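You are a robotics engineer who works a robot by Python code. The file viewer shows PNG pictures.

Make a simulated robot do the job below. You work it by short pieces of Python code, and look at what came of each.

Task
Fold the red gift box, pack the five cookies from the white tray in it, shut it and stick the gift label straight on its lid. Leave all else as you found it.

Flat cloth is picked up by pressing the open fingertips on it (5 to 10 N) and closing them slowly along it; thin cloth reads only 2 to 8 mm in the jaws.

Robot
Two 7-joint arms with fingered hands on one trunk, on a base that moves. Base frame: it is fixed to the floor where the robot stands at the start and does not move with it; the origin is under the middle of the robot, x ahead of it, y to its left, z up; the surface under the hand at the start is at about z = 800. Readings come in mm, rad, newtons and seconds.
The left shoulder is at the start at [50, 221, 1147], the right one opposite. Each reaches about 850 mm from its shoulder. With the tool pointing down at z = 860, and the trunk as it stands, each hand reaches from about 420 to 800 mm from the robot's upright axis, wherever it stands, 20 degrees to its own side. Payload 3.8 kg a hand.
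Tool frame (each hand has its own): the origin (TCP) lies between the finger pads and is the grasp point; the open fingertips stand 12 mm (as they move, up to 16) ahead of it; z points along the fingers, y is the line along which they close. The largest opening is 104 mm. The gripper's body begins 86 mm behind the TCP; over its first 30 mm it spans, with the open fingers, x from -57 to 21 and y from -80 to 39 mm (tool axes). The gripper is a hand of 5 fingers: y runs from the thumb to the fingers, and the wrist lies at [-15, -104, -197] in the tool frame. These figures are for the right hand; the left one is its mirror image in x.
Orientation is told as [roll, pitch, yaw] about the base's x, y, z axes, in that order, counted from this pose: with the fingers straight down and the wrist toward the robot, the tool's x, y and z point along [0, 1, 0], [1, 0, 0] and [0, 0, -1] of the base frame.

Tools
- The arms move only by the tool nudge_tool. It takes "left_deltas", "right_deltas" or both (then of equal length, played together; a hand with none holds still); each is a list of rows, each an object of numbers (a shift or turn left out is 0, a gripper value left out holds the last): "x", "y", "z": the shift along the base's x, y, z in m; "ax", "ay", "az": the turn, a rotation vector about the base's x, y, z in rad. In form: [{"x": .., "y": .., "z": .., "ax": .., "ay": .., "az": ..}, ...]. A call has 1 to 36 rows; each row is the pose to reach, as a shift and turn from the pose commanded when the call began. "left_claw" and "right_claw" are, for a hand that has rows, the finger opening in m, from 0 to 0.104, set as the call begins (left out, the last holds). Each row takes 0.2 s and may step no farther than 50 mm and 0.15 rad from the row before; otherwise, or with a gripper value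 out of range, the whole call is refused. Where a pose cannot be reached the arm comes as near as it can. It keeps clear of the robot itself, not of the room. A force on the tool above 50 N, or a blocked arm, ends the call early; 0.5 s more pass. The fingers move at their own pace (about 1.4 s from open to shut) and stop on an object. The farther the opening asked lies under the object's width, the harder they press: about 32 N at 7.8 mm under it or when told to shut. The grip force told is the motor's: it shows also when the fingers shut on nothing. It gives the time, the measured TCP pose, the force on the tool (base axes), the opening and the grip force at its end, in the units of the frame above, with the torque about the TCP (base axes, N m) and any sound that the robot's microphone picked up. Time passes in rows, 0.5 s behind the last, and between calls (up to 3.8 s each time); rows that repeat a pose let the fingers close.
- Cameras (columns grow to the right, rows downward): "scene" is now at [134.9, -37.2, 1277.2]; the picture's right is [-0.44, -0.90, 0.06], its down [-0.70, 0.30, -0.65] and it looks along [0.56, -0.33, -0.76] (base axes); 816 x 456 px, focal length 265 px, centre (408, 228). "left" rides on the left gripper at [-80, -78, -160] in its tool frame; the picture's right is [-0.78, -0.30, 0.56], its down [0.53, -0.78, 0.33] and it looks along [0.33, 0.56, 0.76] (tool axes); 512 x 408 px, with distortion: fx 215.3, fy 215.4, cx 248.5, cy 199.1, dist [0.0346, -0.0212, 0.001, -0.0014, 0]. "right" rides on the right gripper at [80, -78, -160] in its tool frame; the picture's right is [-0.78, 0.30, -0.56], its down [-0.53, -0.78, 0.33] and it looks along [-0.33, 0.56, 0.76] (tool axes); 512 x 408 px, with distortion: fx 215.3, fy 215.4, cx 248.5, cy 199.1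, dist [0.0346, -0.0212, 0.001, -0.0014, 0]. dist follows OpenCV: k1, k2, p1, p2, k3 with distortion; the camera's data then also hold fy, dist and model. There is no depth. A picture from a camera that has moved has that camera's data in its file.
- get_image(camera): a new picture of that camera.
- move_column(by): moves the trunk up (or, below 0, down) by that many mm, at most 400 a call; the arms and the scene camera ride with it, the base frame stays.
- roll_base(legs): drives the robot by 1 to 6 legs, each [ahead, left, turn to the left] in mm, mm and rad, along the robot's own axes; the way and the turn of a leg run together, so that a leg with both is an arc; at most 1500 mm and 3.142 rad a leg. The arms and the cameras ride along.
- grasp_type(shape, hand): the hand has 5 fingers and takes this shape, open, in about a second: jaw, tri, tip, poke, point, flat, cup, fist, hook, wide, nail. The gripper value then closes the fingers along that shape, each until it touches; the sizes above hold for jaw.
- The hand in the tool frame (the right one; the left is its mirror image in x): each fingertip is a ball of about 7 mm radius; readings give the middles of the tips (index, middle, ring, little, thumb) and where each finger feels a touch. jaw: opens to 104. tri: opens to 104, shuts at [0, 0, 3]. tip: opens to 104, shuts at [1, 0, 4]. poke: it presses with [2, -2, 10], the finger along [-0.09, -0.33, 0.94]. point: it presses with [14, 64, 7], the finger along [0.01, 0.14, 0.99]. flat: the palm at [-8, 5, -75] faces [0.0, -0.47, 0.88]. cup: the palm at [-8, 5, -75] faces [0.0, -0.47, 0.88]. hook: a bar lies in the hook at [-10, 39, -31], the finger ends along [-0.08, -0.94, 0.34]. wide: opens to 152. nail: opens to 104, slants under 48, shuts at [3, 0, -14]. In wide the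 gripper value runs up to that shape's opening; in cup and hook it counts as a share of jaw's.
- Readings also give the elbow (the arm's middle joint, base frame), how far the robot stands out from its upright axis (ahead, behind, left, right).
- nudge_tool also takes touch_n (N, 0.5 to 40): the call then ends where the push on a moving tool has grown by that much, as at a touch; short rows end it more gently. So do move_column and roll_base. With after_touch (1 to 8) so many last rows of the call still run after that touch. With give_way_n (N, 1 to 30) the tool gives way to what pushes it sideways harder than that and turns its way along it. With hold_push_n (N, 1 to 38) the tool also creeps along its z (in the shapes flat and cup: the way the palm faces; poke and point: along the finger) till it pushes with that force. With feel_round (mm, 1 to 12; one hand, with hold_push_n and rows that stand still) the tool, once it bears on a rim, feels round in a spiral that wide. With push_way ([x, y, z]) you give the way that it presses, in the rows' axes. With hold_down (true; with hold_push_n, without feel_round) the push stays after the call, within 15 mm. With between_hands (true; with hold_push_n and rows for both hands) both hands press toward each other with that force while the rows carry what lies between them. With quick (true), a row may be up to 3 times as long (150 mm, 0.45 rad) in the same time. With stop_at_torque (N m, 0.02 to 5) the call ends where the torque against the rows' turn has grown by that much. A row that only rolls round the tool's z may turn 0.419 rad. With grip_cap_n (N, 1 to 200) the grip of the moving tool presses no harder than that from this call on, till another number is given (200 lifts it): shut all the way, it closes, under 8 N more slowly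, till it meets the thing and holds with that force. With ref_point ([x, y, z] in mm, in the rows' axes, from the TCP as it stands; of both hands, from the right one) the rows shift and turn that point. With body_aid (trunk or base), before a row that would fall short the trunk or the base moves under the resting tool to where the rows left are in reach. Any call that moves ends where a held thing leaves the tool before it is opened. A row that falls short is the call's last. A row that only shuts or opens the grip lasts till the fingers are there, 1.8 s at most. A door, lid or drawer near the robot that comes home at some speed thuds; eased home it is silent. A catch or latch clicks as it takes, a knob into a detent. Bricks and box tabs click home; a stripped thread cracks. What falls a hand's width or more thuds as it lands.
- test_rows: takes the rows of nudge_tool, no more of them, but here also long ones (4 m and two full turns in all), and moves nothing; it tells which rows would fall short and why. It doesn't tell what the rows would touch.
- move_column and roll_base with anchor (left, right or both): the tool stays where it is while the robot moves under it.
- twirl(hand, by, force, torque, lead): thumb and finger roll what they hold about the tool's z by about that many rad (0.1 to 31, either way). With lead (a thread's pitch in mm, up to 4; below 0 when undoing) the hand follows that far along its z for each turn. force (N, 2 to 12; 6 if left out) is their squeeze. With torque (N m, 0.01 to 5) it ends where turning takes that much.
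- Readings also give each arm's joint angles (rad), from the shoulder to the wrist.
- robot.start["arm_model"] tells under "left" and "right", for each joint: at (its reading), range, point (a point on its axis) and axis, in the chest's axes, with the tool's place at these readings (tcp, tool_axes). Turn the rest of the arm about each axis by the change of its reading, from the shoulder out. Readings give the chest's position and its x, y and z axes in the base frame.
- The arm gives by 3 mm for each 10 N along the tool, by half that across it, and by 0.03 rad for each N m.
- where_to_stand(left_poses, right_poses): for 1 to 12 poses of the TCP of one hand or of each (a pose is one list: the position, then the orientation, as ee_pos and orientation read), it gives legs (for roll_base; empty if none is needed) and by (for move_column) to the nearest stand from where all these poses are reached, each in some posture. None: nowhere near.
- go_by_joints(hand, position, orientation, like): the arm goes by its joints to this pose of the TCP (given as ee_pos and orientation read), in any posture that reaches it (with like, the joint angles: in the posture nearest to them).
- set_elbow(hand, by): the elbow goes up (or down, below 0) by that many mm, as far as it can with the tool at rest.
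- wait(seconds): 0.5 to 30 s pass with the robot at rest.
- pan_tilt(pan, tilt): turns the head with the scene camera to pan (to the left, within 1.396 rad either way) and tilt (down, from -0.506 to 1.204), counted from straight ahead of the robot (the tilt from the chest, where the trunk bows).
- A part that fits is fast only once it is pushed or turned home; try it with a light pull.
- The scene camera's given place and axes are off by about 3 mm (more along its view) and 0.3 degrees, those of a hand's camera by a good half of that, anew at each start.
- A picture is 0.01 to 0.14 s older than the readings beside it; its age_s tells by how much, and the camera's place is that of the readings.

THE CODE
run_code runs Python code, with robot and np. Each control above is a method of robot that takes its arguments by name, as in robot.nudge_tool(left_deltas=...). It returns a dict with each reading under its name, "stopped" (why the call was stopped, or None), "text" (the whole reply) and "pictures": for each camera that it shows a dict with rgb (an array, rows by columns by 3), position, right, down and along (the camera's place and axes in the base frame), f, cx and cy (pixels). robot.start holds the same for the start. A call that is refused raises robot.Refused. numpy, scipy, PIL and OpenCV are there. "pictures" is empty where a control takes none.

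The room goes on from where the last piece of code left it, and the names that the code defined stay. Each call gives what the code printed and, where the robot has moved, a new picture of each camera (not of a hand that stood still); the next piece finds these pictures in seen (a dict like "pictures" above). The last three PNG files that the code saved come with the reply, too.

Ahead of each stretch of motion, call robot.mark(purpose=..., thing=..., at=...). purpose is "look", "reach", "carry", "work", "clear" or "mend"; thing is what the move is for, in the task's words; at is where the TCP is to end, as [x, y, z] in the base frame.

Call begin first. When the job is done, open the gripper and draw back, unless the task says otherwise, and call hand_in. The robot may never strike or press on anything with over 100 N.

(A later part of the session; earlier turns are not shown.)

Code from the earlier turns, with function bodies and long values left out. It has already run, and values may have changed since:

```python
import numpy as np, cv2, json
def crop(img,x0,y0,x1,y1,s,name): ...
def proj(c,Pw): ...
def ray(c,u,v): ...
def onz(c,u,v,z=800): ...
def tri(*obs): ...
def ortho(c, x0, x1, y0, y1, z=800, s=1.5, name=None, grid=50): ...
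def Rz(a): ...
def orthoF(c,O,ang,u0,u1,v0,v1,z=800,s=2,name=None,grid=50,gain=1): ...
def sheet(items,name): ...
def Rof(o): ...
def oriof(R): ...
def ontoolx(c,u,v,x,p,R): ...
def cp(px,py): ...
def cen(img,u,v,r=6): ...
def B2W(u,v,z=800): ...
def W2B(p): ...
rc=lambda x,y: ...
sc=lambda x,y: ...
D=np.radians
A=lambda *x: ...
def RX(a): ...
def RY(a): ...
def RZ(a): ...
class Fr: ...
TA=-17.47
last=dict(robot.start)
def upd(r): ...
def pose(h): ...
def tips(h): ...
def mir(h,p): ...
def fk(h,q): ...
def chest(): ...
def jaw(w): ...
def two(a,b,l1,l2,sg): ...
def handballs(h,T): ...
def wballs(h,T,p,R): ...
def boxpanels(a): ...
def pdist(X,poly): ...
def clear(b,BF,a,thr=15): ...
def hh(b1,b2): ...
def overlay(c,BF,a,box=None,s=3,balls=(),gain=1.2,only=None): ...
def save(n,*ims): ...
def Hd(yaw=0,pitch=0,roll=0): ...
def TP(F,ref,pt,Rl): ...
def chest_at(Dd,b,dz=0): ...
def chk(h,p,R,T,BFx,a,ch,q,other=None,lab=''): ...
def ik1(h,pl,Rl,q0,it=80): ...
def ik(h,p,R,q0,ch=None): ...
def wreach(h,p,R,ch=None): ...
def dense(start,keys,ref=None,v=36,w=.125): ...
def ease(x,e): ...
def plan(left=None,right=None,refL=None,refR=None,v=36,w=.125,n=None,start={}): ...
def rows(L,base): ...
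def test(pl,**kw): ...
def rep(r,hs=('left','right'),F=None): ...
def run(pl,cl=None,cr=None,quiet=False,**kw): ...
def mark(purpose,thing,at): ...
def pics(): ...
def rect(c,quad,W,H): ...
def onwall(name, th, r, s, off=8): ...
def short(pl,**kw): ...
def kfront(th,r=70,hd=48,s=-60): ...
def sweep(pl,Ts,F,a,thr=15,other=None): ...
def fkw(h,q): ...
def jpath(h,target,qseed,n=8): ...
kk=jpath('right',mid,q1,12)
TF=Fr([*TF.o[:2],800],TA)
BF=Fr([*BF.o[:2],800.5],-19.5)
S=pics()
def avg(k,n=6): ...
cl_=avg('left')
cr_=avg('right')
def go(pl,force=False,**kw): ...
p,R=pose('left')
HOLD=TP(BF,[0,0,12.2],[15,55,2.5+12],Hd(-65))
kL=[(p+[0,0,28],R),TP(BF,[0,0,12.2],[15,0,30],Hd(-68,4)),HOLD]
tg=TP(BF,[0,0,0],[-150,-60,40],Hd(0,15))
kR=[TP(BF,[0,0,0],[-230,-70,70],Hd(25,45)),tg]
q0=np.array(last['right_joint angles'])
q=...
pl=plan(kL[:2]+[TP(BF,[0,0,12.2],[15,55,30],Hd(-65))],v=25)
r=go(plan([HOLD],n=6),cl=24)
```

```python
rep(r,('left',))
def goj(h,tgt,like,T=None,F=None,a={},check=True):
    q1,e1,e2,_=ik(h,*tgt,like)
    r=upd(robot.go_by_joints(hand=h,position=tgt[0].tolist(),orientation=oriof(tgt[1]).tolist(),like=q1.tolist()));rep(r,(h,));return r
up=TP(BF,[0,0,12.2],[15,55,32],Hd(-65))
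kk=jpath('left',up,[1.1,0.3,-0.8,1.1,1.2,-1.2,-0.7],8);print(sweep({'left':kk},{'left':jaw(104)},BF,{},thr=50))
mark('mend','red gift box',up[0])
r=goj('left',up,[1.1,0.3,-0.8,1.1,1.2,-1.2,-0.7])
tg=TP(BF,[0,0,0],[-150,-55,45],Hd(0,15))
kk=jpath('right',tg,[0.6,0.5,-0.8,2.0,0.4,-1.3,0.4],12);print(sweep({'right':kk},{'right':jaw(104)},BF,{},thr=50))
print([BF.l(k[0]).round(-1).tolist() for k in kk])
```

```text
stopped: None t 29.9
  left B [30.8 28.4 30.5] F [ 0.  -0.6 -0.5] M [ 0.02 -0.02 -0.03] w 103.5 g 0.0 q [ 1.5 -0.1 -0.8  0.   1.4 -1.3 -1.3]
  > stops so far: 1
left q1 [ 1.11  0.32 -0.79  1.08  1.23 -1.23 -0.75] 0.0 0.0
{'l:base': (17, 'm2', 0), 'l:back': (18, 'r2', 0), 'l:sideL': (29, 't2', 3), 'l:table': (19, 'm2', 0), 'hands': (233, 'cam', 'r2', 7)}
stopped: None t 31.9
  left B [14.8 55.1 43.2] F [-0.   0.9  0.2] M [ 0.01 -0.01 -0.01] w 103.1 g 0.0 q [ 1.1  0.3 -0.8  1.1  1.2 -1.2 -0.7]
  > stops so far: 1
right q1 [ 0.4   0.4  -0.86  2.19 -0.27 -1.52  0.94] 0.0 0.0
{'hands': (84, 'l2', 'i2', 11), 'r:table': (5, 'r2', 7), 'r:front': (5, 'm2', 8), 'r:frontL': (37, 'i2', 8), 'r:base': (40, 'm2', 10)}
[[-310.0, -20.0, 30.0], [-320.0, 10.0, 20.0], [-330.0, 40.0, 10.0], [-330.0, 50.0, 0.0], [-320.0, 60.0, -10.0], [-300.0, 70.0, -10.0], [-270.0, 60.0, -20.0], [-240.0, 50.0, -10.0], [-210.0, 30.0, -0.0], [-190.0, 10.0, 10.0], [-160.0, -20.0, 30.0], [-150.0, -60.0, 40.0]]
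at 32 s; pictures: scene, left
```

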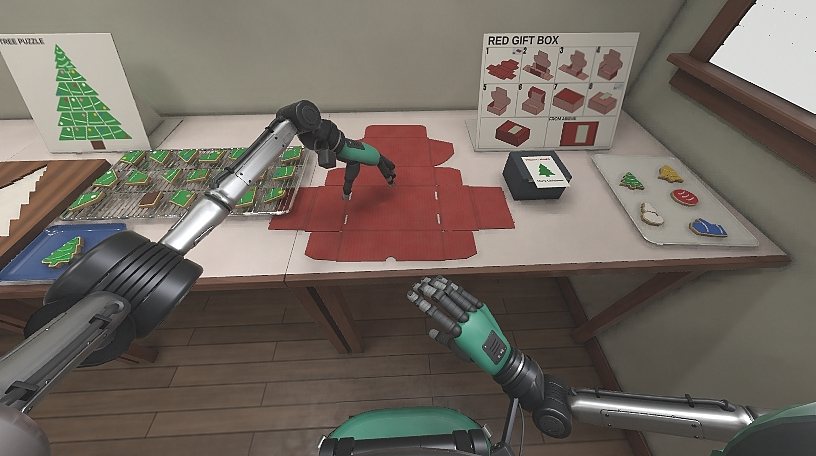

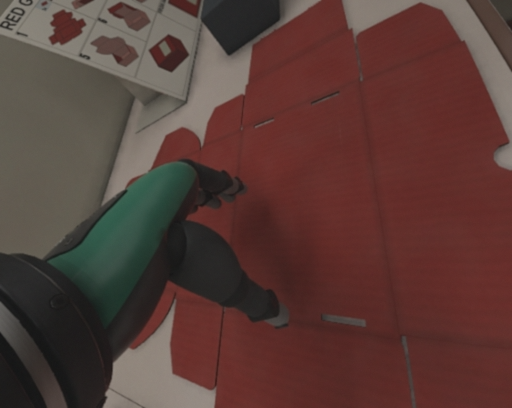

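```python
tg=TP(BF,[0,0,0],[-185,-70,115],Hd(5,18))
seed=[0.4,0.6,-0.8,2.3,-0.2,-1.5,0.8]
kk=jpath('right',tg,seed,12);sw=sweep({'right':kk},{'right':jaw(104)},BF,{},thr=60);print(sw)
if min(v[0] for v in sw.values())>30:
    mark('reach','red gift box',tg[0])
    goj('right',tg,seed)
    r=upd(robot.grasp_type(shape='nail',hand='right'));print(tips('right'))
    pl=plan([TP(BF,[0,0,12.2],[15,55,2.5+5],Hd(-65))],[TP(BF,[0,0,0],[-145,-55,30],Hd(0,15))],v=20)
    pl={h:L+[L[-1]]*1 for h,L in pl.items()}
    r=go(pl,cl=24,cr=40);print(tips('right'),tips('left'))
```

```text
right q1 [ 0.41  0.46 -0.81  2.45 -0.2  -1.63  0.84] 0.0 0.0
{'hands': (103, 'cam', 'm1', 9)}
stopped: None t 35.6
  right B [-184.1  -70.1  114.8] F [-0.6  0.2  1.1] M [ 0.   -0.01 -0.03] w 103.8 g 0.1 q [ 0.7  0.7 -1.   2.4 -0.  -1.7  1.1]
  > stops so far: 1
[[  0.3  57.6   2.3]
 [ -9.   -3.3 -45.8]
 [-26.2  -6.9 -50.1]
 [-37.1  -9.1 -56. ]
 [ -0.4 -59.3   1.5]]
stopped: None t 38.4
  left B [15.9 55.7 20.1] F [0.4 0.4 0.6] M [-0.01 -0.01  0.01] w 23.3 g 0.0 q [ 1.1  0.3 -0.8  1.   1.2 -1.2 -0.8]
  right B [-144.6  -55.4   29.3] F [ 0.1 -0.4  0.4] M [-0.01  0.02 -0.06] w 40.6 g 0.2 q [ 0.7  0.6 -1.1  2.2 -0.1 -1.5  1.2]
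  > left joints allow a turn about the tool's z of: [0.524, -2.618]
  > right joints allow a turn about the tool's z of: [1.222, -4.538]
  > stops so far: 1
[[  1.   27.1 -14. ]
 [ -8.9  -4.1 -47. ]
 [-24.6  -7.6 -54.4]
 [-36.   -8.4 -62. ]
 [  1.8 -27.6 -14.8]] [[ -5.9  16.    2.5]
 [ 11.6  18.6   4.3]
 [ 27.   19.8   0. ]
 [ 42.7  21.3 -11.2]
 [ -0.7 -14.9   2.3]]
at 38 s; pictures: scene, right, left
```

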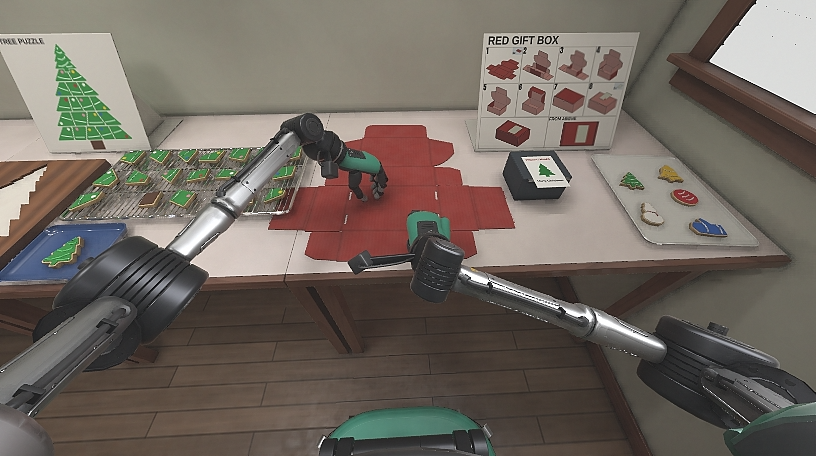

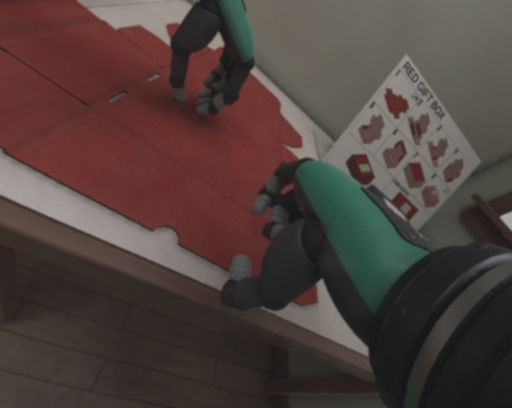

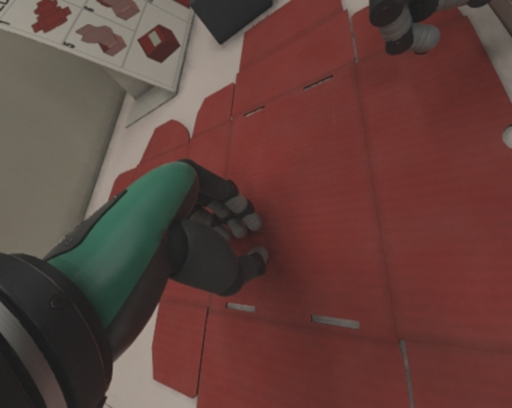

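```python
cr_=avg('right');cl_=avg('left')
p,R=pose('right')
for n,uv in dict(tip=(240,264),IP=(236,292),itip=(259,207),iDIP=(267,190)).items(): print(n,ontoolx(cr_,*uv,1.5,p,R).round(1))
print(proj(cr_,p+tips('right')[[0,4]]@R.T))
sheet([(cr_['rgb'],205,240,285,320,8,2.2),(cl_['rgb'],360,0,450,65,8,2.2)],'t1.png')
save('t2.png',orthoF(cr_,BF.o,D(BF.deg),-200,-60,-200,150,z=803,s=4,grid=20,gain=1.8))
```

```text
tip [  1.5 -25.1  -9.3]
IP [  1.5 -46.8 -17.1]
itip [ 1.5 31.7 -8.9]
iDIP [  1.5  50.8 -13.4]
[[261.38560372 209.59229708]
 [242.42847269 266.19150164]]
at 38 s; pictures: t1.png, t2.png
```

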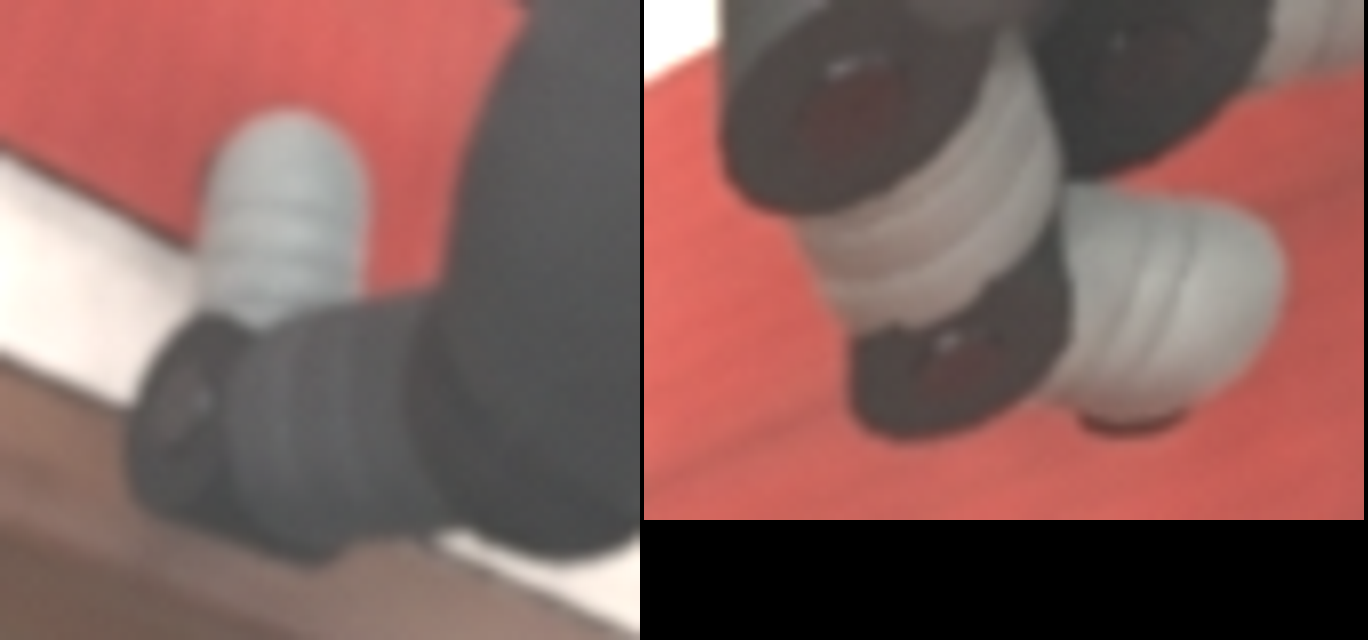

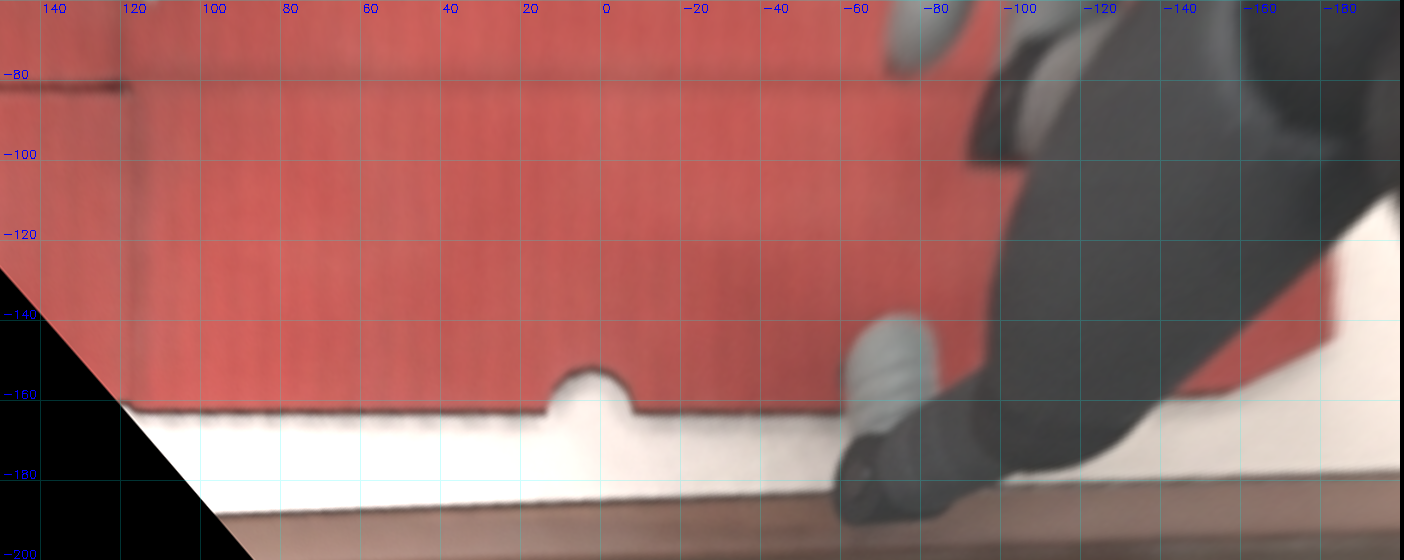

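```python
p,R=pose('left');mark('work','red gift box',p-[0,0,6])
r=run({'left':[(p-[0,0,d],R) for d in(2.5,5,5,5)]},hold_push_n=10,hold_down=True)
TN=A(1.3,-27.4,-14.5);HN=Hd(0,7)
k=TP(BF,TN,[-173,-48,8+7],HN)
mark('reach','red gift box',k[0]-[0,0,7])
r=go(plan(None,[k],v=15),quiet=True)
p,R=pose('right')
r=go(plan(None,[(p-[0,0,11],R)],v=1.5),touch_n=1.8);print(tips('right')[[0,4]]);p,R=pose('right');print('thumb',BF.l(p+R@tips('right')[4]).round(1))
```

```text
stopped: None t 39.7
  left B [16.3 56.4 15.2] F [-0.   1.6 13. ] M [ 0.26  0.18 -0.06] w 23.7 g 0.0 q [ 1.1  0.3 -0.8  1.   1.2 -1.2 -0.8]
  > left_mean force: [0.9, 1.51, 12.92]
  > left_still pressing with: 10
  > left_touch: [-, -, -, -, [-3.1, -23.1, 11.5]]
  > right_mean force: [0.57, 0.23, 0.14]
  > left joints allow a turn about the tool's z of: [0.349, -2.618]
  > stops so far: 1
stopped: stopped in row 9 (right hand): the force on the tool changed by as much as was asked; the commanded pose now lies on the row's line, as far along as the tool got t 43.5
  right B [-143.9  -47.8   -5.2] F [ 0.2 -0.7  0.9] M [-0.02  0.02 -0.01] w 40.8 g 0.0 q [ 0.7  0.5 -1.1  2.   0.  -1.5  1.2]
  > left_still pressing with: 10
  > left_touch: [-, -, -, -, [-3.2, -23.4, 13.1]]
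  > right_touch: [-, -, -, -, [-2.4, -29.3, -7.4]]
  > right joints allow a turn about the tool's z of: [1.047, -4.189]
  > stops so far: 1
  > stopped in row 9 (right hand): the force on the tool changed by as much as was asked; the commanded pose now lies on the row's line, as far along as the tool got
[[  1.   27.1 -14. ]
 [  1.8 -27.6 -14.8]]
thumb [-173.1  -46.1    6. ]
at 44 s; pictures: scene, right, left
```

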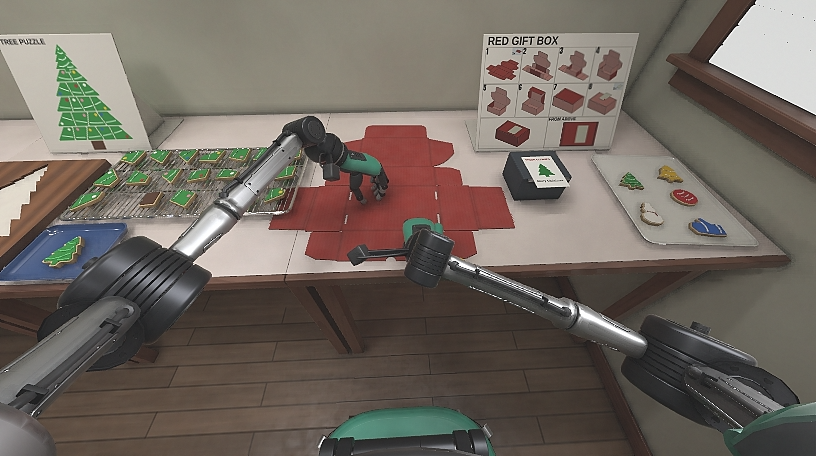

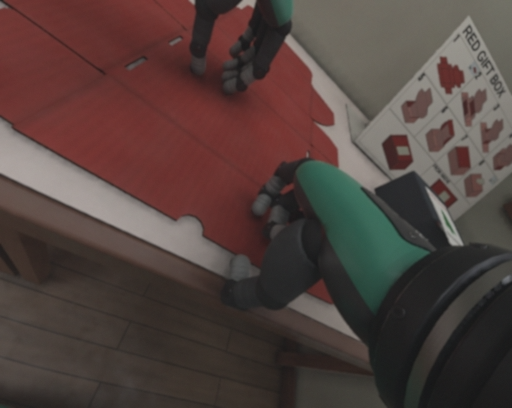

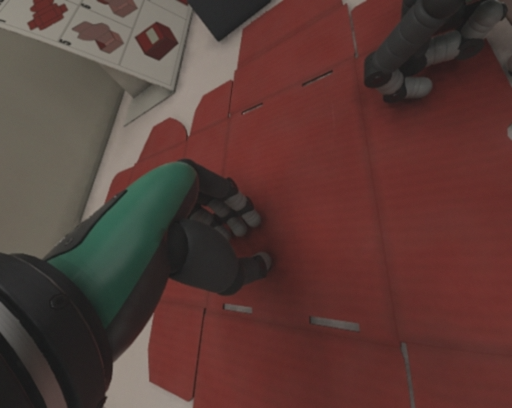

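```python
p,R=pose('left')
r=run({'left':[(p,R)]*2},hold_push_n=18,hold_down=True);print(tips('left'))
p,R=pose('right');mark('work','red gift box',p+BF.R@A(8,0,0))
r=go(plan(None,[(p+BF.R@A(13,0,-0.2),R)],v=1.2),touch_n=3);print(tips('right')[[0,4]]);p,R=pose('right');print('thumb',BF.l(p+R@tips('right')[4]).round(1))
S=pics();sheet([(S['right']['rgb'],190,225,290,325,7,2.0),(S['left']['rgb'],400,50,512,150,7,2.2)],'t1.png')
```

```text
stopped: None t 44.4
  left B [15.6 54.8 15. ] F [ 0.   0.  14.9] M [ 0.08  0.09 -0.02] w 26.2 g 5.5 q [ 1.1  0.3 -0.8  1.   1.2 -1.2 -0.8]
  > left_mean force: [0.34, 1.0, 14.11]
  > left_still pressing with: 18
  > left_touch: [[-10.3, 19.2, 11.6], [6.8, 17.2, 11.4], -, -, [-3.8, -23.1, 12.0]]
  > right_mean force: [0.55, 0.23, 0.93]
  > right_touch: [-, -, -, -, [-3.1, -31.2, -6.6]]
  > left joints allow a turn about the tool's z of: [0.349, -2.443]
  > stops so far: 1
[[ -5.7  19.3   3.4]
 [ 11.5  19.3   3.9]
 [ 27.   19.8   0. ]
 [ 42.7  21.3 -11.2]
 [ -0.2 -20.3   2.2]]
stopped: stopped in row 7 (right hand): the force on the tool changed by as much as was asked; the commanded pose now lies on the row's line, as far along as the tool got t 46.3
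  right B [-140.   -47.5   -3.2] F [-1.4  0.9  1.1] M [ 0.    0.09 -0.01] w 40.8 g 0.0 q [ 0.7  0.5 -1.1  2.   0.  -1.5  1.2]
  > left_still pressing with: 18
  > left_touch: [[-9.7, 17.0, 11.7], -, -, -, [-4.6, -22.2, 11.4]]
  > right_touch: [-, -, -, -, [-2.4, -27.3, -7.4]]
  > right joints allow a turn about the tool's z of: [1.047, -4.189]
  > stops so far: 1
  > stopped in row 7 (right hand): the force on the tool changed by as much as was asked; the commanded pose now lies on the row's line, as far along as the tool got
  off right [-8.7  0.5  2. ] 0.0
[[  1.   27.1 -14. ]
 [  2.5 -28.1 -14.1]]
thumb [-169.6  -45.1    7.3]
at 46 s; pictures: scene, right, t1.png
```

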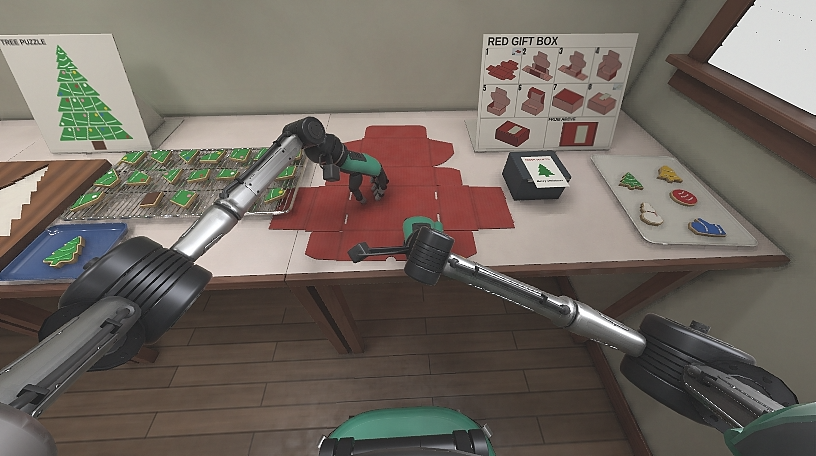

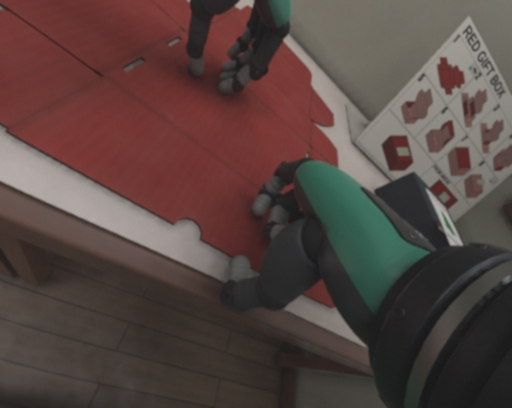

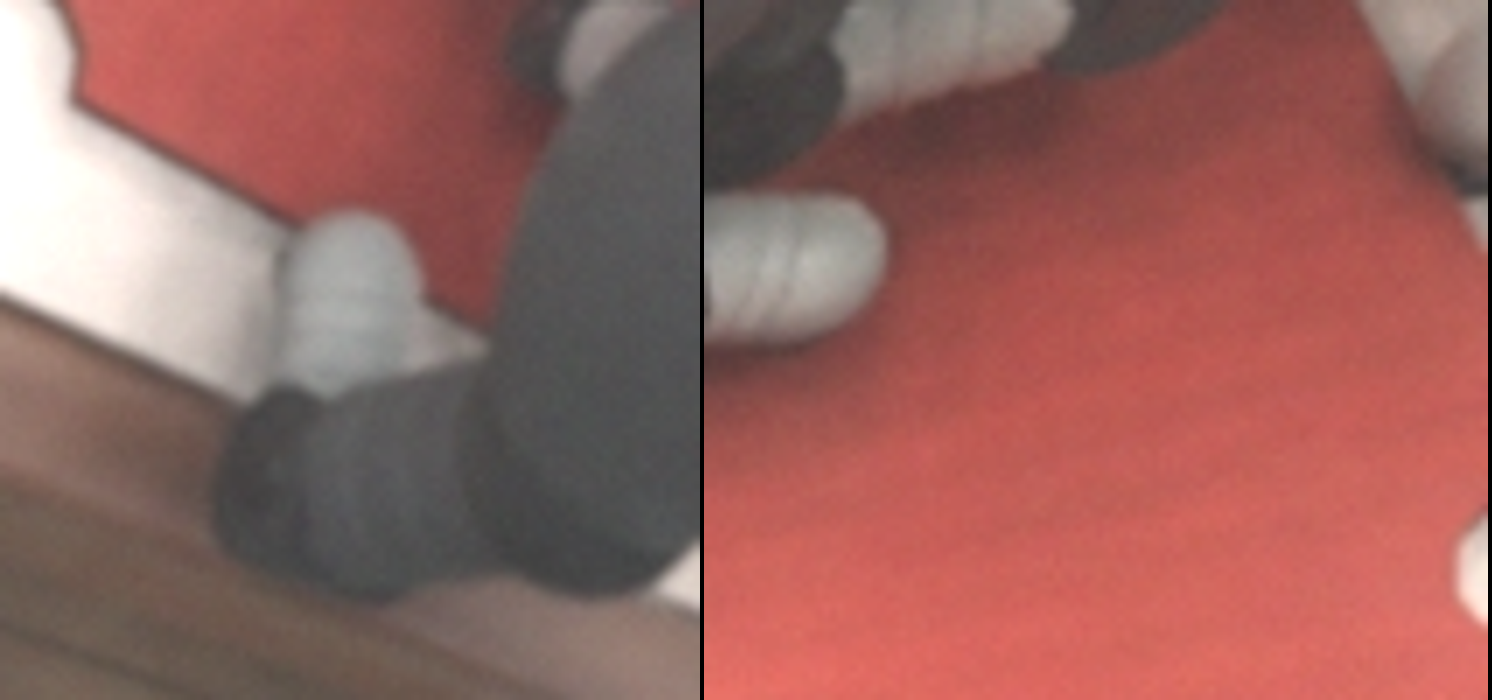

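```python
p,R=pose('right');p0N=p.copy();RN=R.copy()
def arcN(th): return p0N+BF.R@A(82*(1-np.cos(D(th))),0,-1.2+82*np.sin(D(th)))
L=[(arcN(t),R) for t in [0,0,0,1,3,6,9,12,15,18,21,24,25]]
mark('work','red gift box',L[-1][0])
r=go({'right':L},hold_push_n=5,push_way=BF.R[:,0].tolist(),hold_down=True);print(tips('right')[[0,4]]);p,R=pose('right');print('thumb',BF.l(p+R@tips('right')[4]).round(1))
```

```text
stopped: None t 49.4
  right B [-122.6  -47.9   28. ] F [ 0.1 -0.2 -0.1] M [-0.03 -0.03  0.  ] w 41.4 g 0.0 q [ 0.7  0.5 -1.   2.   0.1 -1.5  1.1]
  > left_still pressing with: 18
  > left_touch: [[-9.4, 16.8, 11.9], -, -, -, [-4.0, -22.2, 11.4]]
  > right_still pressing with: 5
  > right joints allow a turn about the tool's z of: [1.047, -4.189]
  > stops so far: 1
  off right [ 9.8 -0.4 -2.3] 0.1
[[  1.   27.1 -14. ]
 [  2.6 -27.4 -15. ]]
thumb [-151.6  -45.4   39.5]
at 49 s; pictures: scene, right
```

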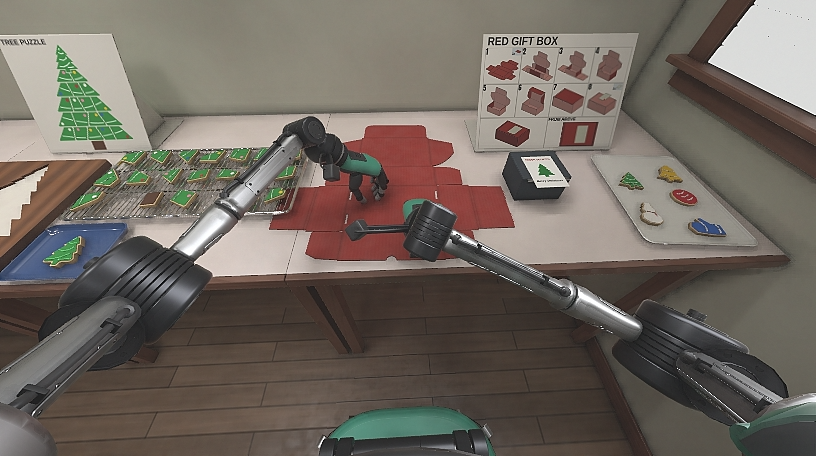

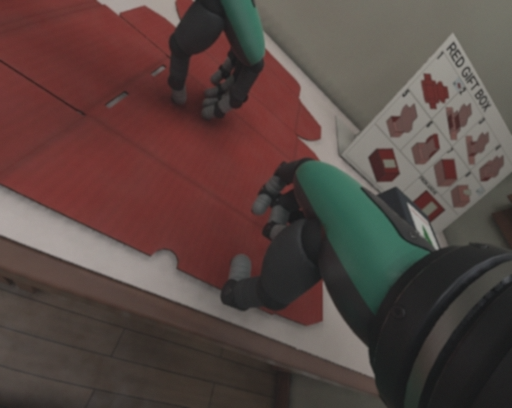

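```python
print(r['text'])
S1=pics()
save('t1.png',orthoF(S1['right'],BF.o,D(BF.deg),-200,-60,-200,150,z=803,s=4,grid=20,gain=1.8))
save('t2.png',np.vstack([orthoF(c,BF.o,D(BF.deg),-200,-60,-220,220,z=803,s=3,grid=20,gain=1.6) for c in (S['scene'],S1['scene'])]))
save('t3.png',np.vstack([orthoF(c,BF.o,D(BF.deg),-200,-60,-220,100,z=803,s=4,grid=20,gain=1.8) for c in (cl_,S1['left'])]))
```

```text
clock: 49.4
left_ee_pos: [545.0, -82.0, 815.0]
left_orientation: [0.003, 0.0, -1.475]
left_ft_force: [-0.7, 3.7, 17.9]
left_still pressing with: 18
left_moment: [0.37, 0.1, 0.04]
left_grip_width: 23.8
left_grasp_force: 1.1
left_shape: jaw
left_fingertips: [[-6.7, 16.9, 3.4], [10.8, 18.2, 3.4], [27.0, 19.8, 0.0], [42.7, 21.3, -11.2], [-0.4, -19.2, 2.7]]
left_touch: [[-9.4, 16.8, 11.9], -, -, -, [-4.0, -22.2, 11.4]]
left_joint angles: [1.079, 0.291, -0.787, 1.011, 1.218, -1.183, -0.806]
left_elbow: [295.1, 232.1, 1002.7]
right_ee_pos: [379.5, -133.5, 828.5]
right_orientation: [0.003, -0.124, -0.338]
right_ft_force: [0.0, -0.2, -0.1]
right_still pressing with: 5
right_moment: [-0.04, -0.02, 0.0]
right_grip_width: 41.4
right_grasp_force: 0.0
right_shape: nail
right_fingertips: [[1.0, 27.1, -14.0], [-8.9, -4.1, -47.0], [-24.6, -7.6, -54.4], [-36.0, -8.4, -62.0], [2.6, -27.4, -15.0]]
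right_joint angles: [0.724, 0.48, -1.026, 2.025, 0.073, -1.539, 1.115]
right_elbow: [33.3, -335.4, 937.9]
right joints allow a turn about the tool's z of: [1.047, -4.189]
trunk travel left (down, up): [-232.0, 224.0]
robot x, y, heading: [-76.0, 42.6, -0.3]
stands out: [693.0, 364.0, 364.0, 400.0]
chest position: [-64.6, 40.8, 1159.4]
chest axes: [[0.9465, -0.295, -0.1307], [0.2975, 0.9547, 0.0], [0.1248, -0.0388, 0.9914]]
head pan, tilt: [-0.051, 0.75]
stops so far: 1
at 49 s; pictures: t1.png, t2.png, t3.png
```

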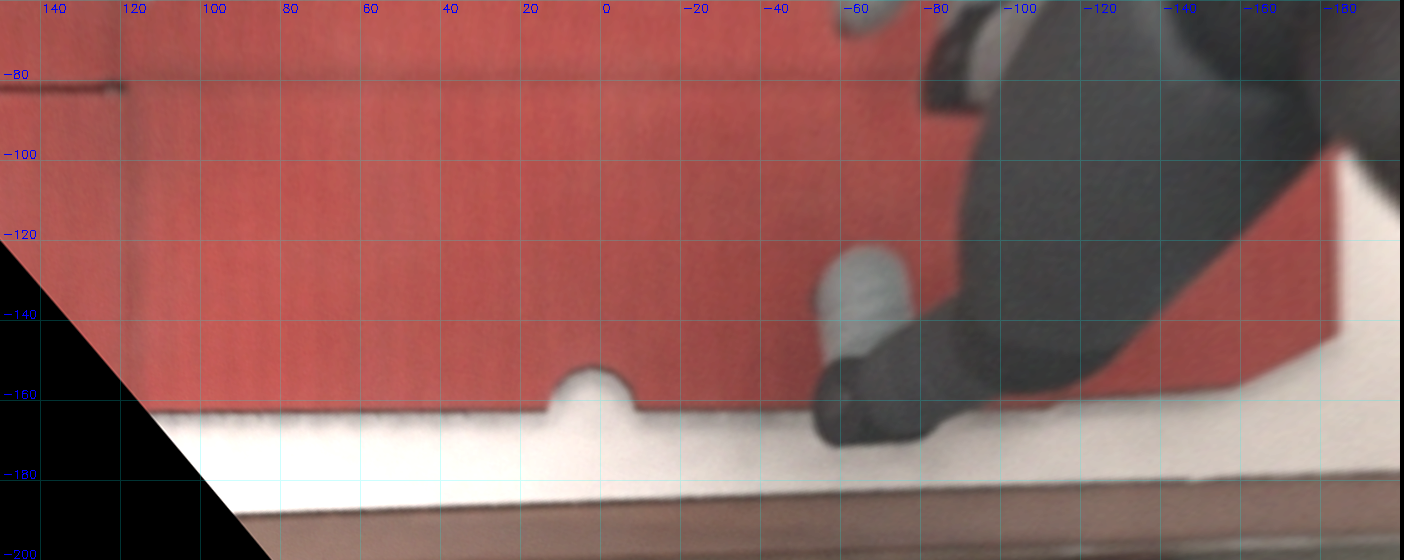

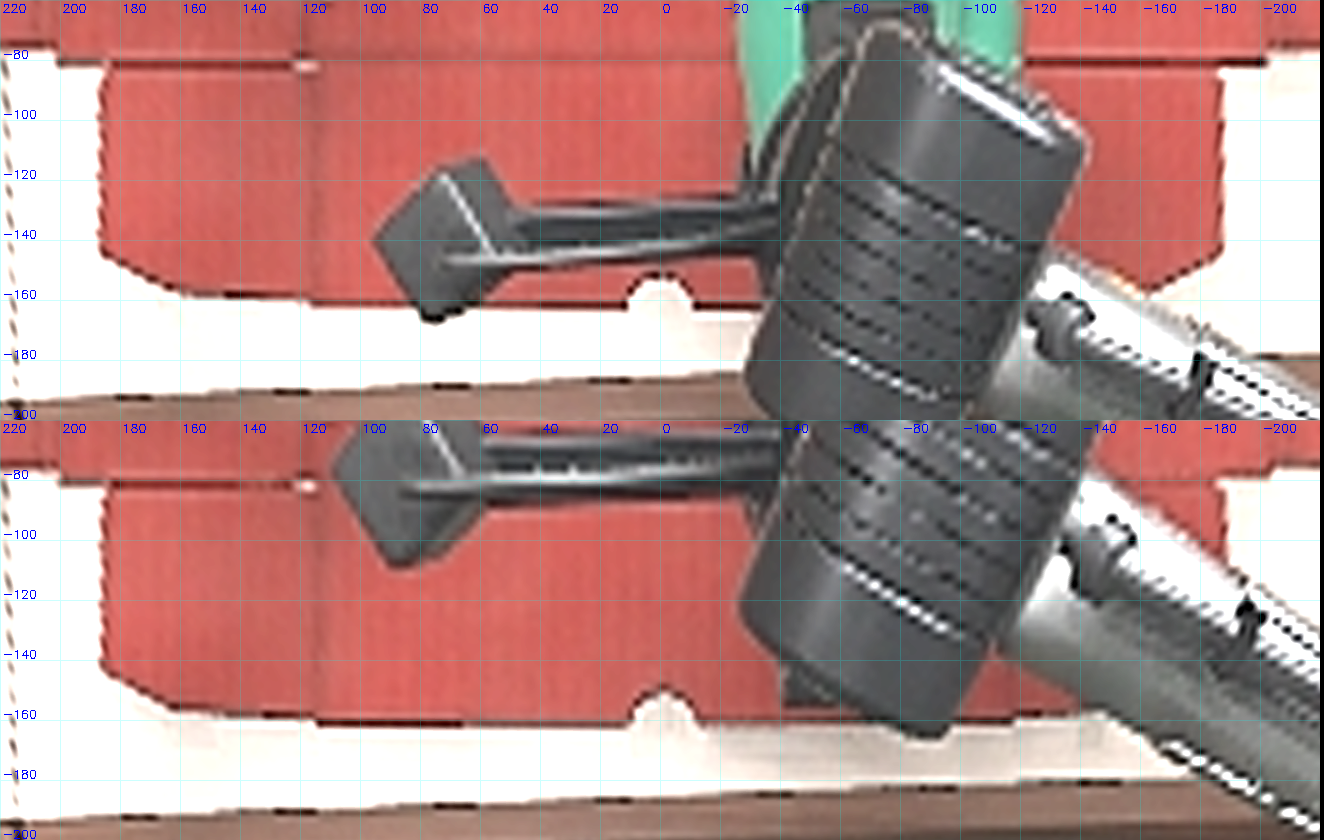

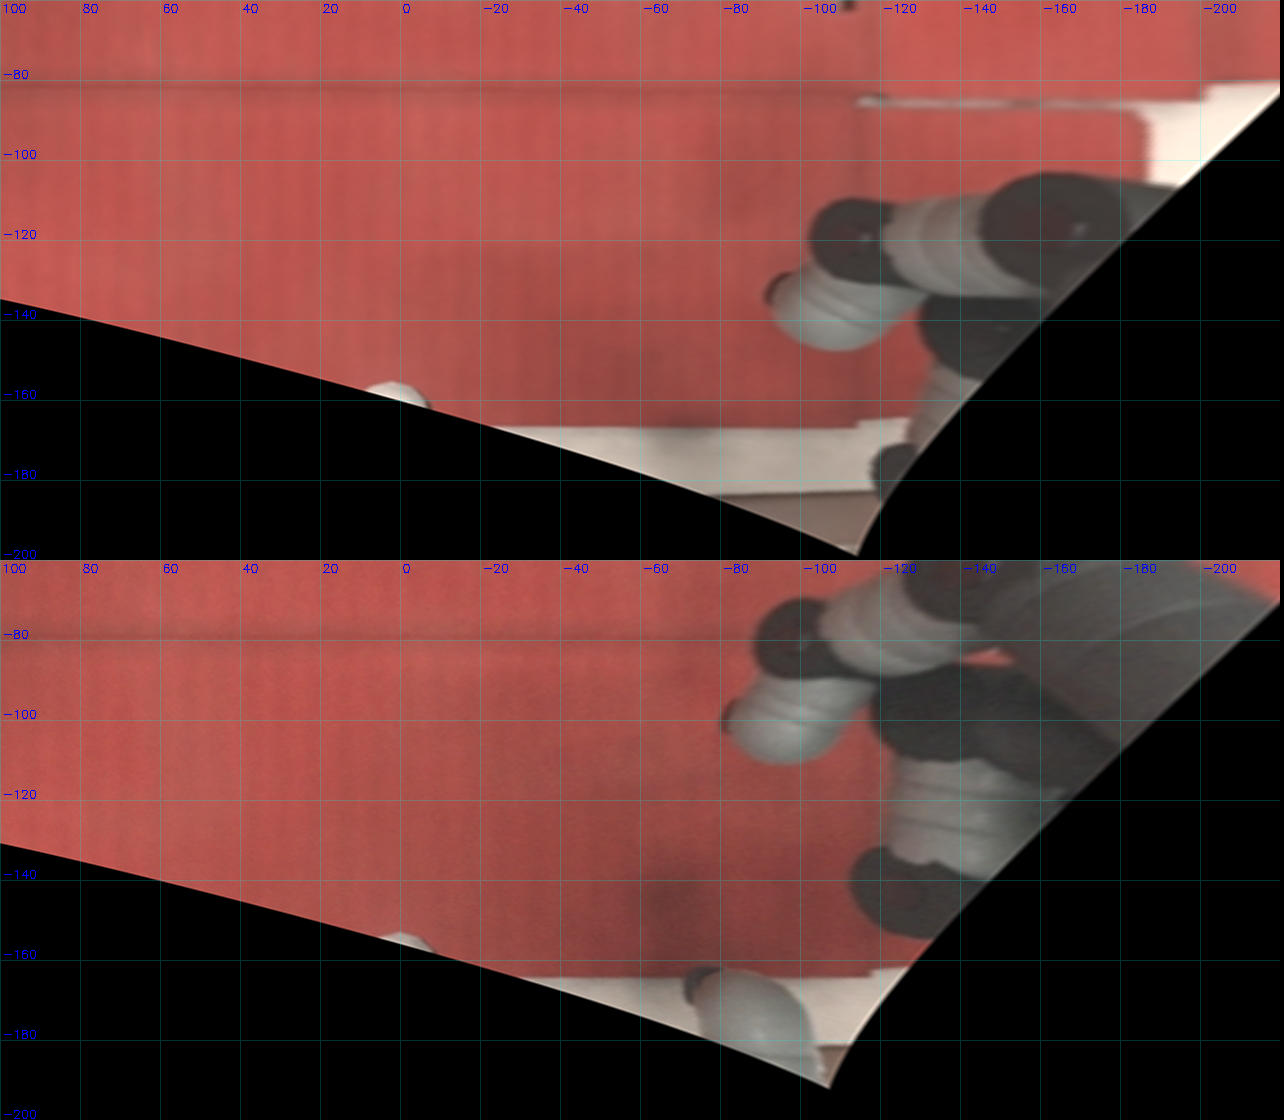

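```python
B1=Fr(TF.w([33,30,.5]),TA)
IN=A(1,30,-14);NAILT=A([1,30,-14],[-8.9,-4,-47],[-24.6,-7.6,-54.4],[-36,-8.4,-62],[1.8,-30.5,-14.8])
p,R=pose('left');pr,Rr=pose('right')
tL=TP(BF,mir('left',IN),[93,211,24],Hd(0,-4.5,10));tR=TP(BF,IN,[93,-211,24],Hd(0,-4.5,0))
print('L cam side',BF.l(tL[0]+tL[1]@A(-80,-78,-160)).round(),'L little',BF.l(tL[0]+tL[1]@A(40,20,-40)).round())
```

```text
L cam side [ -3. 106. 162.] L little [ 85. 247.  57.]
at 49 s; pictures: none, as the robot has not moved
```

```python
hL=TP(BF,mir('left',IN),[93,211,55],Hd(0,-4.5,10));hR=TP(BF,IN,[93,-211,55],Hd(0,-4.5,0))
pl=plan([(p+[0,0,35],R),TP(BF,[0,0,0],[45,140,65],Hd(-30,0,5)),hL],[(pr+[0,0,15],Rr),TP(BF,[0,0,0],[-20,-140,60],Hd(0,0)),hR])
print(short(pl),sweep(pl,{'left':jaw(24),'right':NAILT},BF,{},thr=25))
mark('reach','red gift box',hL[0]-[0,0,47])
r=go(pl,cr=46,quiet=True)
r=upd(robot.grasp_type(shape='nail',hand='left'))
tL=TP(BF,mir('left',IN),[93,211,20],Hd(0,-4.5,10));tR=TP(BF,IN,[93,-211,20],Hd(0,-4.5,0))
pl=plan([tL],[tR],n=6);r=go(pl,cl=46);print(tips('left')[[0,4]],tips('right')[[0,4]])
S=pics()
save('t1.png',overlay(S['left'],BF,{},(130,110,390,330),3,gain=1.7),overlay(S['right'],BF,{},(130,110,390,330),3,gain=1.7))
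```

```text
N=12 every row is in reach {'l:base': (19, 'm2', 0), 'l:table': (22, 'm2', 0), 'hands': (76, 'cam', 'cam', 3), 'l:rack': (9, 'r2', 11)}
  off left [ -1.3   1.5 -11.2] 0.3
stopped: None t 54.9
  left B [ 63.2 212.6   8.5] F [ 0.5 -0.7 -0.3] M [-0.01  0.02  0.  ] w 45.8 g 0.1 q [ 1.   0.4 -0.8  1.1  0.5 -1.2  0.4]
  right B [  61.8 -213.3    8.5] F [ 0.  -0.4 -0.1] M [-0.   -0.02 -0.05] w 46.2 g 0.0 q [ 1.   0.5 -0.8  1.2  0.6 -1.2  0.5]
  > left joints allow a turn about the tool's z of: [0.873, -1.047]
  > right joints allow a turn about the tool's z of: [1.222, -1.047]
  > stops so far: 1
[[ -1.4  29.9 -13.9]
 [ -1.2 -30.7 -15. ]] [[  1.   30.6 -13.6]
 [  0.9 -31.5 -14.2]]
at 55 s; pictures: scene, right, left, t1.png
```

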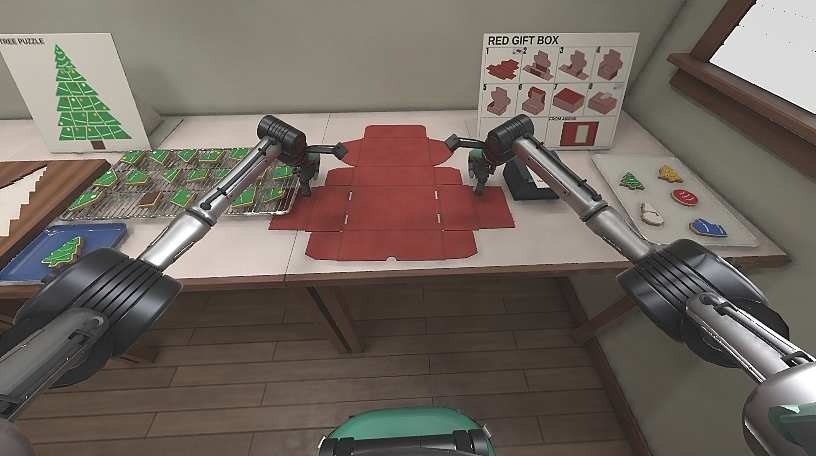

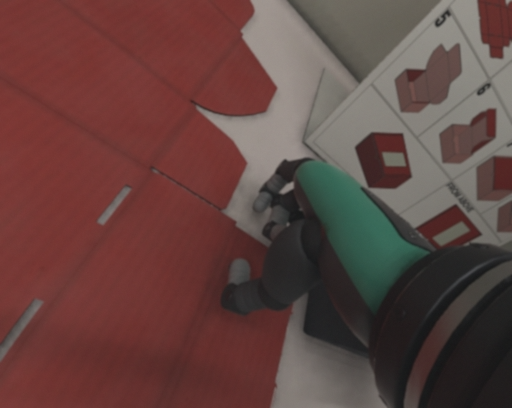

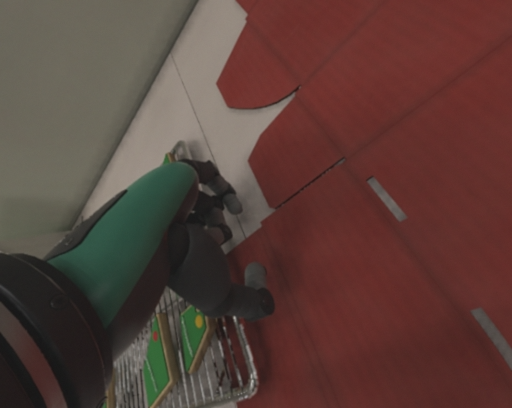

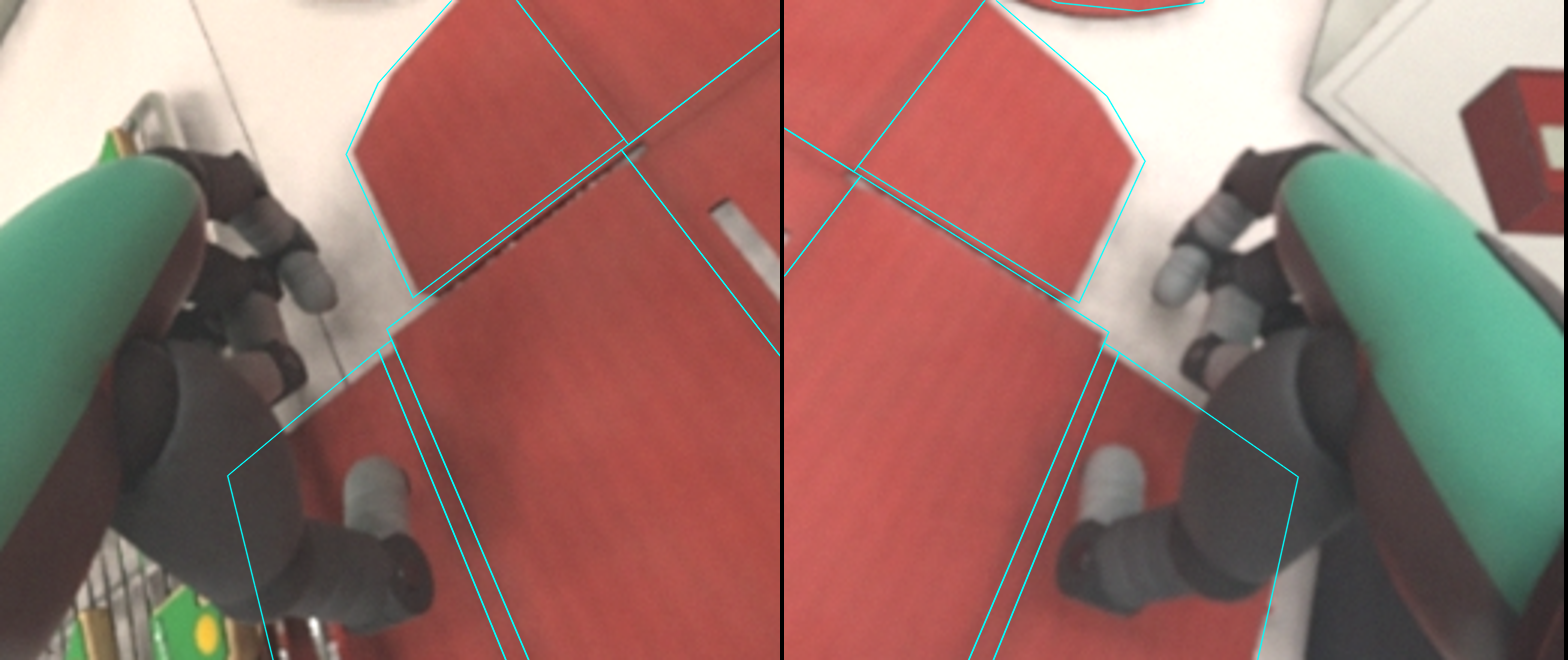

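```python
pl={}
for h in('left','right'):
    p,R=pose(h);p=p+BF.R@A(0,-2*(1 if h=='left' else -1),0)
    pl[h]=[(p-[0,0,d],R) for d in(4,7,8,8)]+[(p-[0,0,8]+TF.R@A(-d,0,0),R) for d in(4,9,14,21,29,37,45)]
mark('work','red gift box',pl['left'][-1][0])
r=go(pl,hold_push_n=3,push_way=[0,0,-1],hold_down=True)
S=pics();B2=Fr(BF.w([-32,0,0]),BF.deg)
save('t1.png',overlay(S['scene'],B2,{},(180,110,580,310),3))
```

```text
stopped: None t 57.6
  left B [ 17.8 209.1  -3.9] F [ 1.5 -0.1  2.8] M [-0.02 -0.1   0.02] w 46.1 g 0.1 q [ 0.9  0.5 -0.8  1.4  0.4 -1.3  0.5]
  right B [  17.  -210.2   -4.8] F [ 1.4 -0.4  3.9] M [-0.02 -0.11 -0.02] w 45.5 g 0.1 q [ 0.8  0.6 -0.7  1.5  0.5 -1.2  0.6]
  > left_still pressing with: 3
  > left_touch: [[-4.3, 26.5, -6.7], -, -, -, -]
  > right_still pressing with: 3
  > right_touch: [[3.9, 27.7, -6.0], -, -, -, -]
  > left joints allow a turn about the tool's z of: [1.396, -1.396]
  > right joints allow a turn about the tool's z of: [1.745, -1.571]
  > stops so far: 1
  off left [-0.4  0.2 -4.4] 0.2
  off right [ 0.2  2.7 -5.3] 0.3
at 58 s; pictures: scene, right, left, t1.png
```

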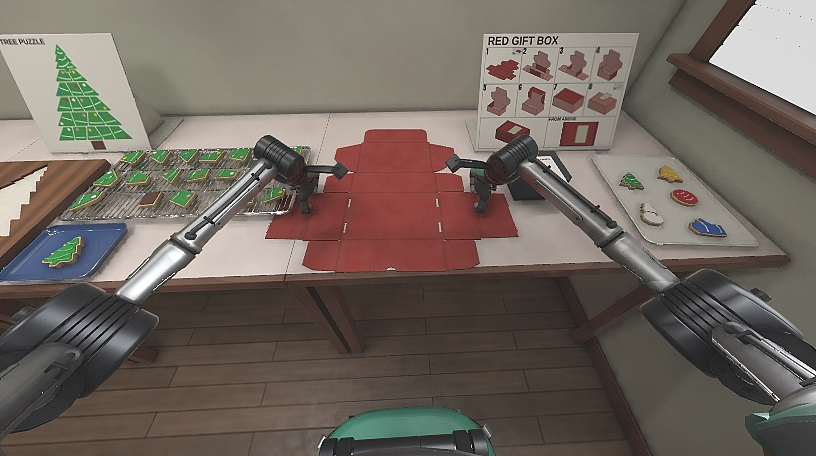

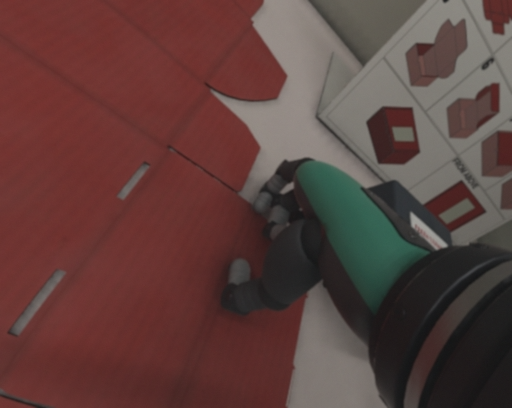

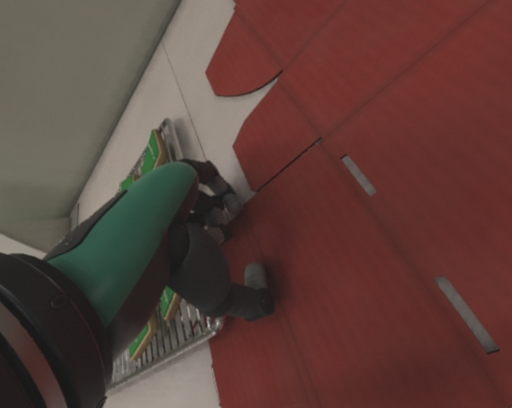

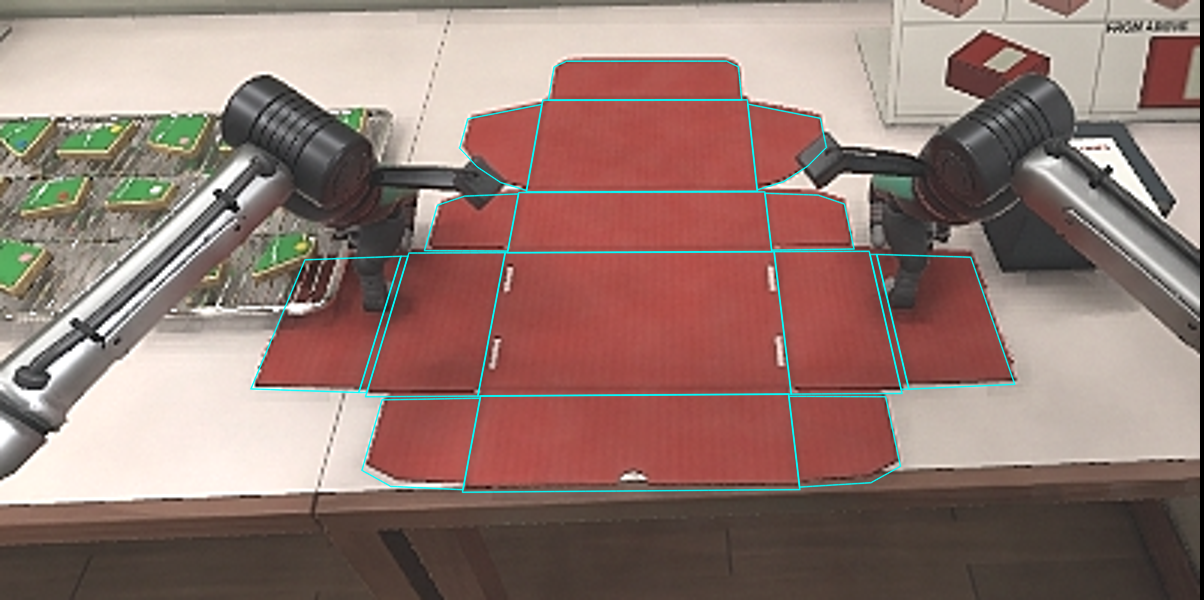

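```python
kk={}
for h,d in(('left',128),('right',114)):
    p,R=pose(h);kk[h]=[(p+TF.R@A(-d,0,0),R)]
pl=plan(kk['left'],kk['right'],v=11)
mark('work','red gift box',pl['left'][-1][0])
r=go(pl,hold_push_n=3,push_way=[0,0,-1],hold_down=True)
S=pics()
save('t1.png',overlay(S['scene'],B1,{},(180,130,580,380),3))
save('t2.png',overlay(S['left'],B1,{},(150,0,512,408),2,gain=1.6),overlay(S['right'],B1,{},(0,0,360,408),2,gain=1.6))
```

```text
stopped: None t 60.7
  left B [-112.4  204.4   -4.2] F [2.  1.  4.1] M [-0.01 -0.09  0.03] w 46.2 g 0.1 q [ 0.6  0.8 -0.7  2.   0.4 -1.4  0.7]
  right B [ -97.3 -215.4   -5.3] F [1.4 0.4 3. ] M [ 0.   -0.06  0.  ] w 46.2 g 0.1 q [ 0.6  0.8 -0.7  2.   0.5 -1.3  0.8]
  > left_still pressing with: 3
  > left_touch: [[-4.5, 26.2, -7.1], -, -, -, -]
  > right_still pressing with: 3
  > right_touch: [[4.1, 26.4, -6.7], -, -, -, -]
  > left joints allow a turn about the tool's z of: [3.491, -1.047]
  > right joints allow a turn about the tool's z of: [1.047, -3.491]
  > stops so far: 1
at 61 s; pictures: scene, right, left, t1.png, t2.png
```

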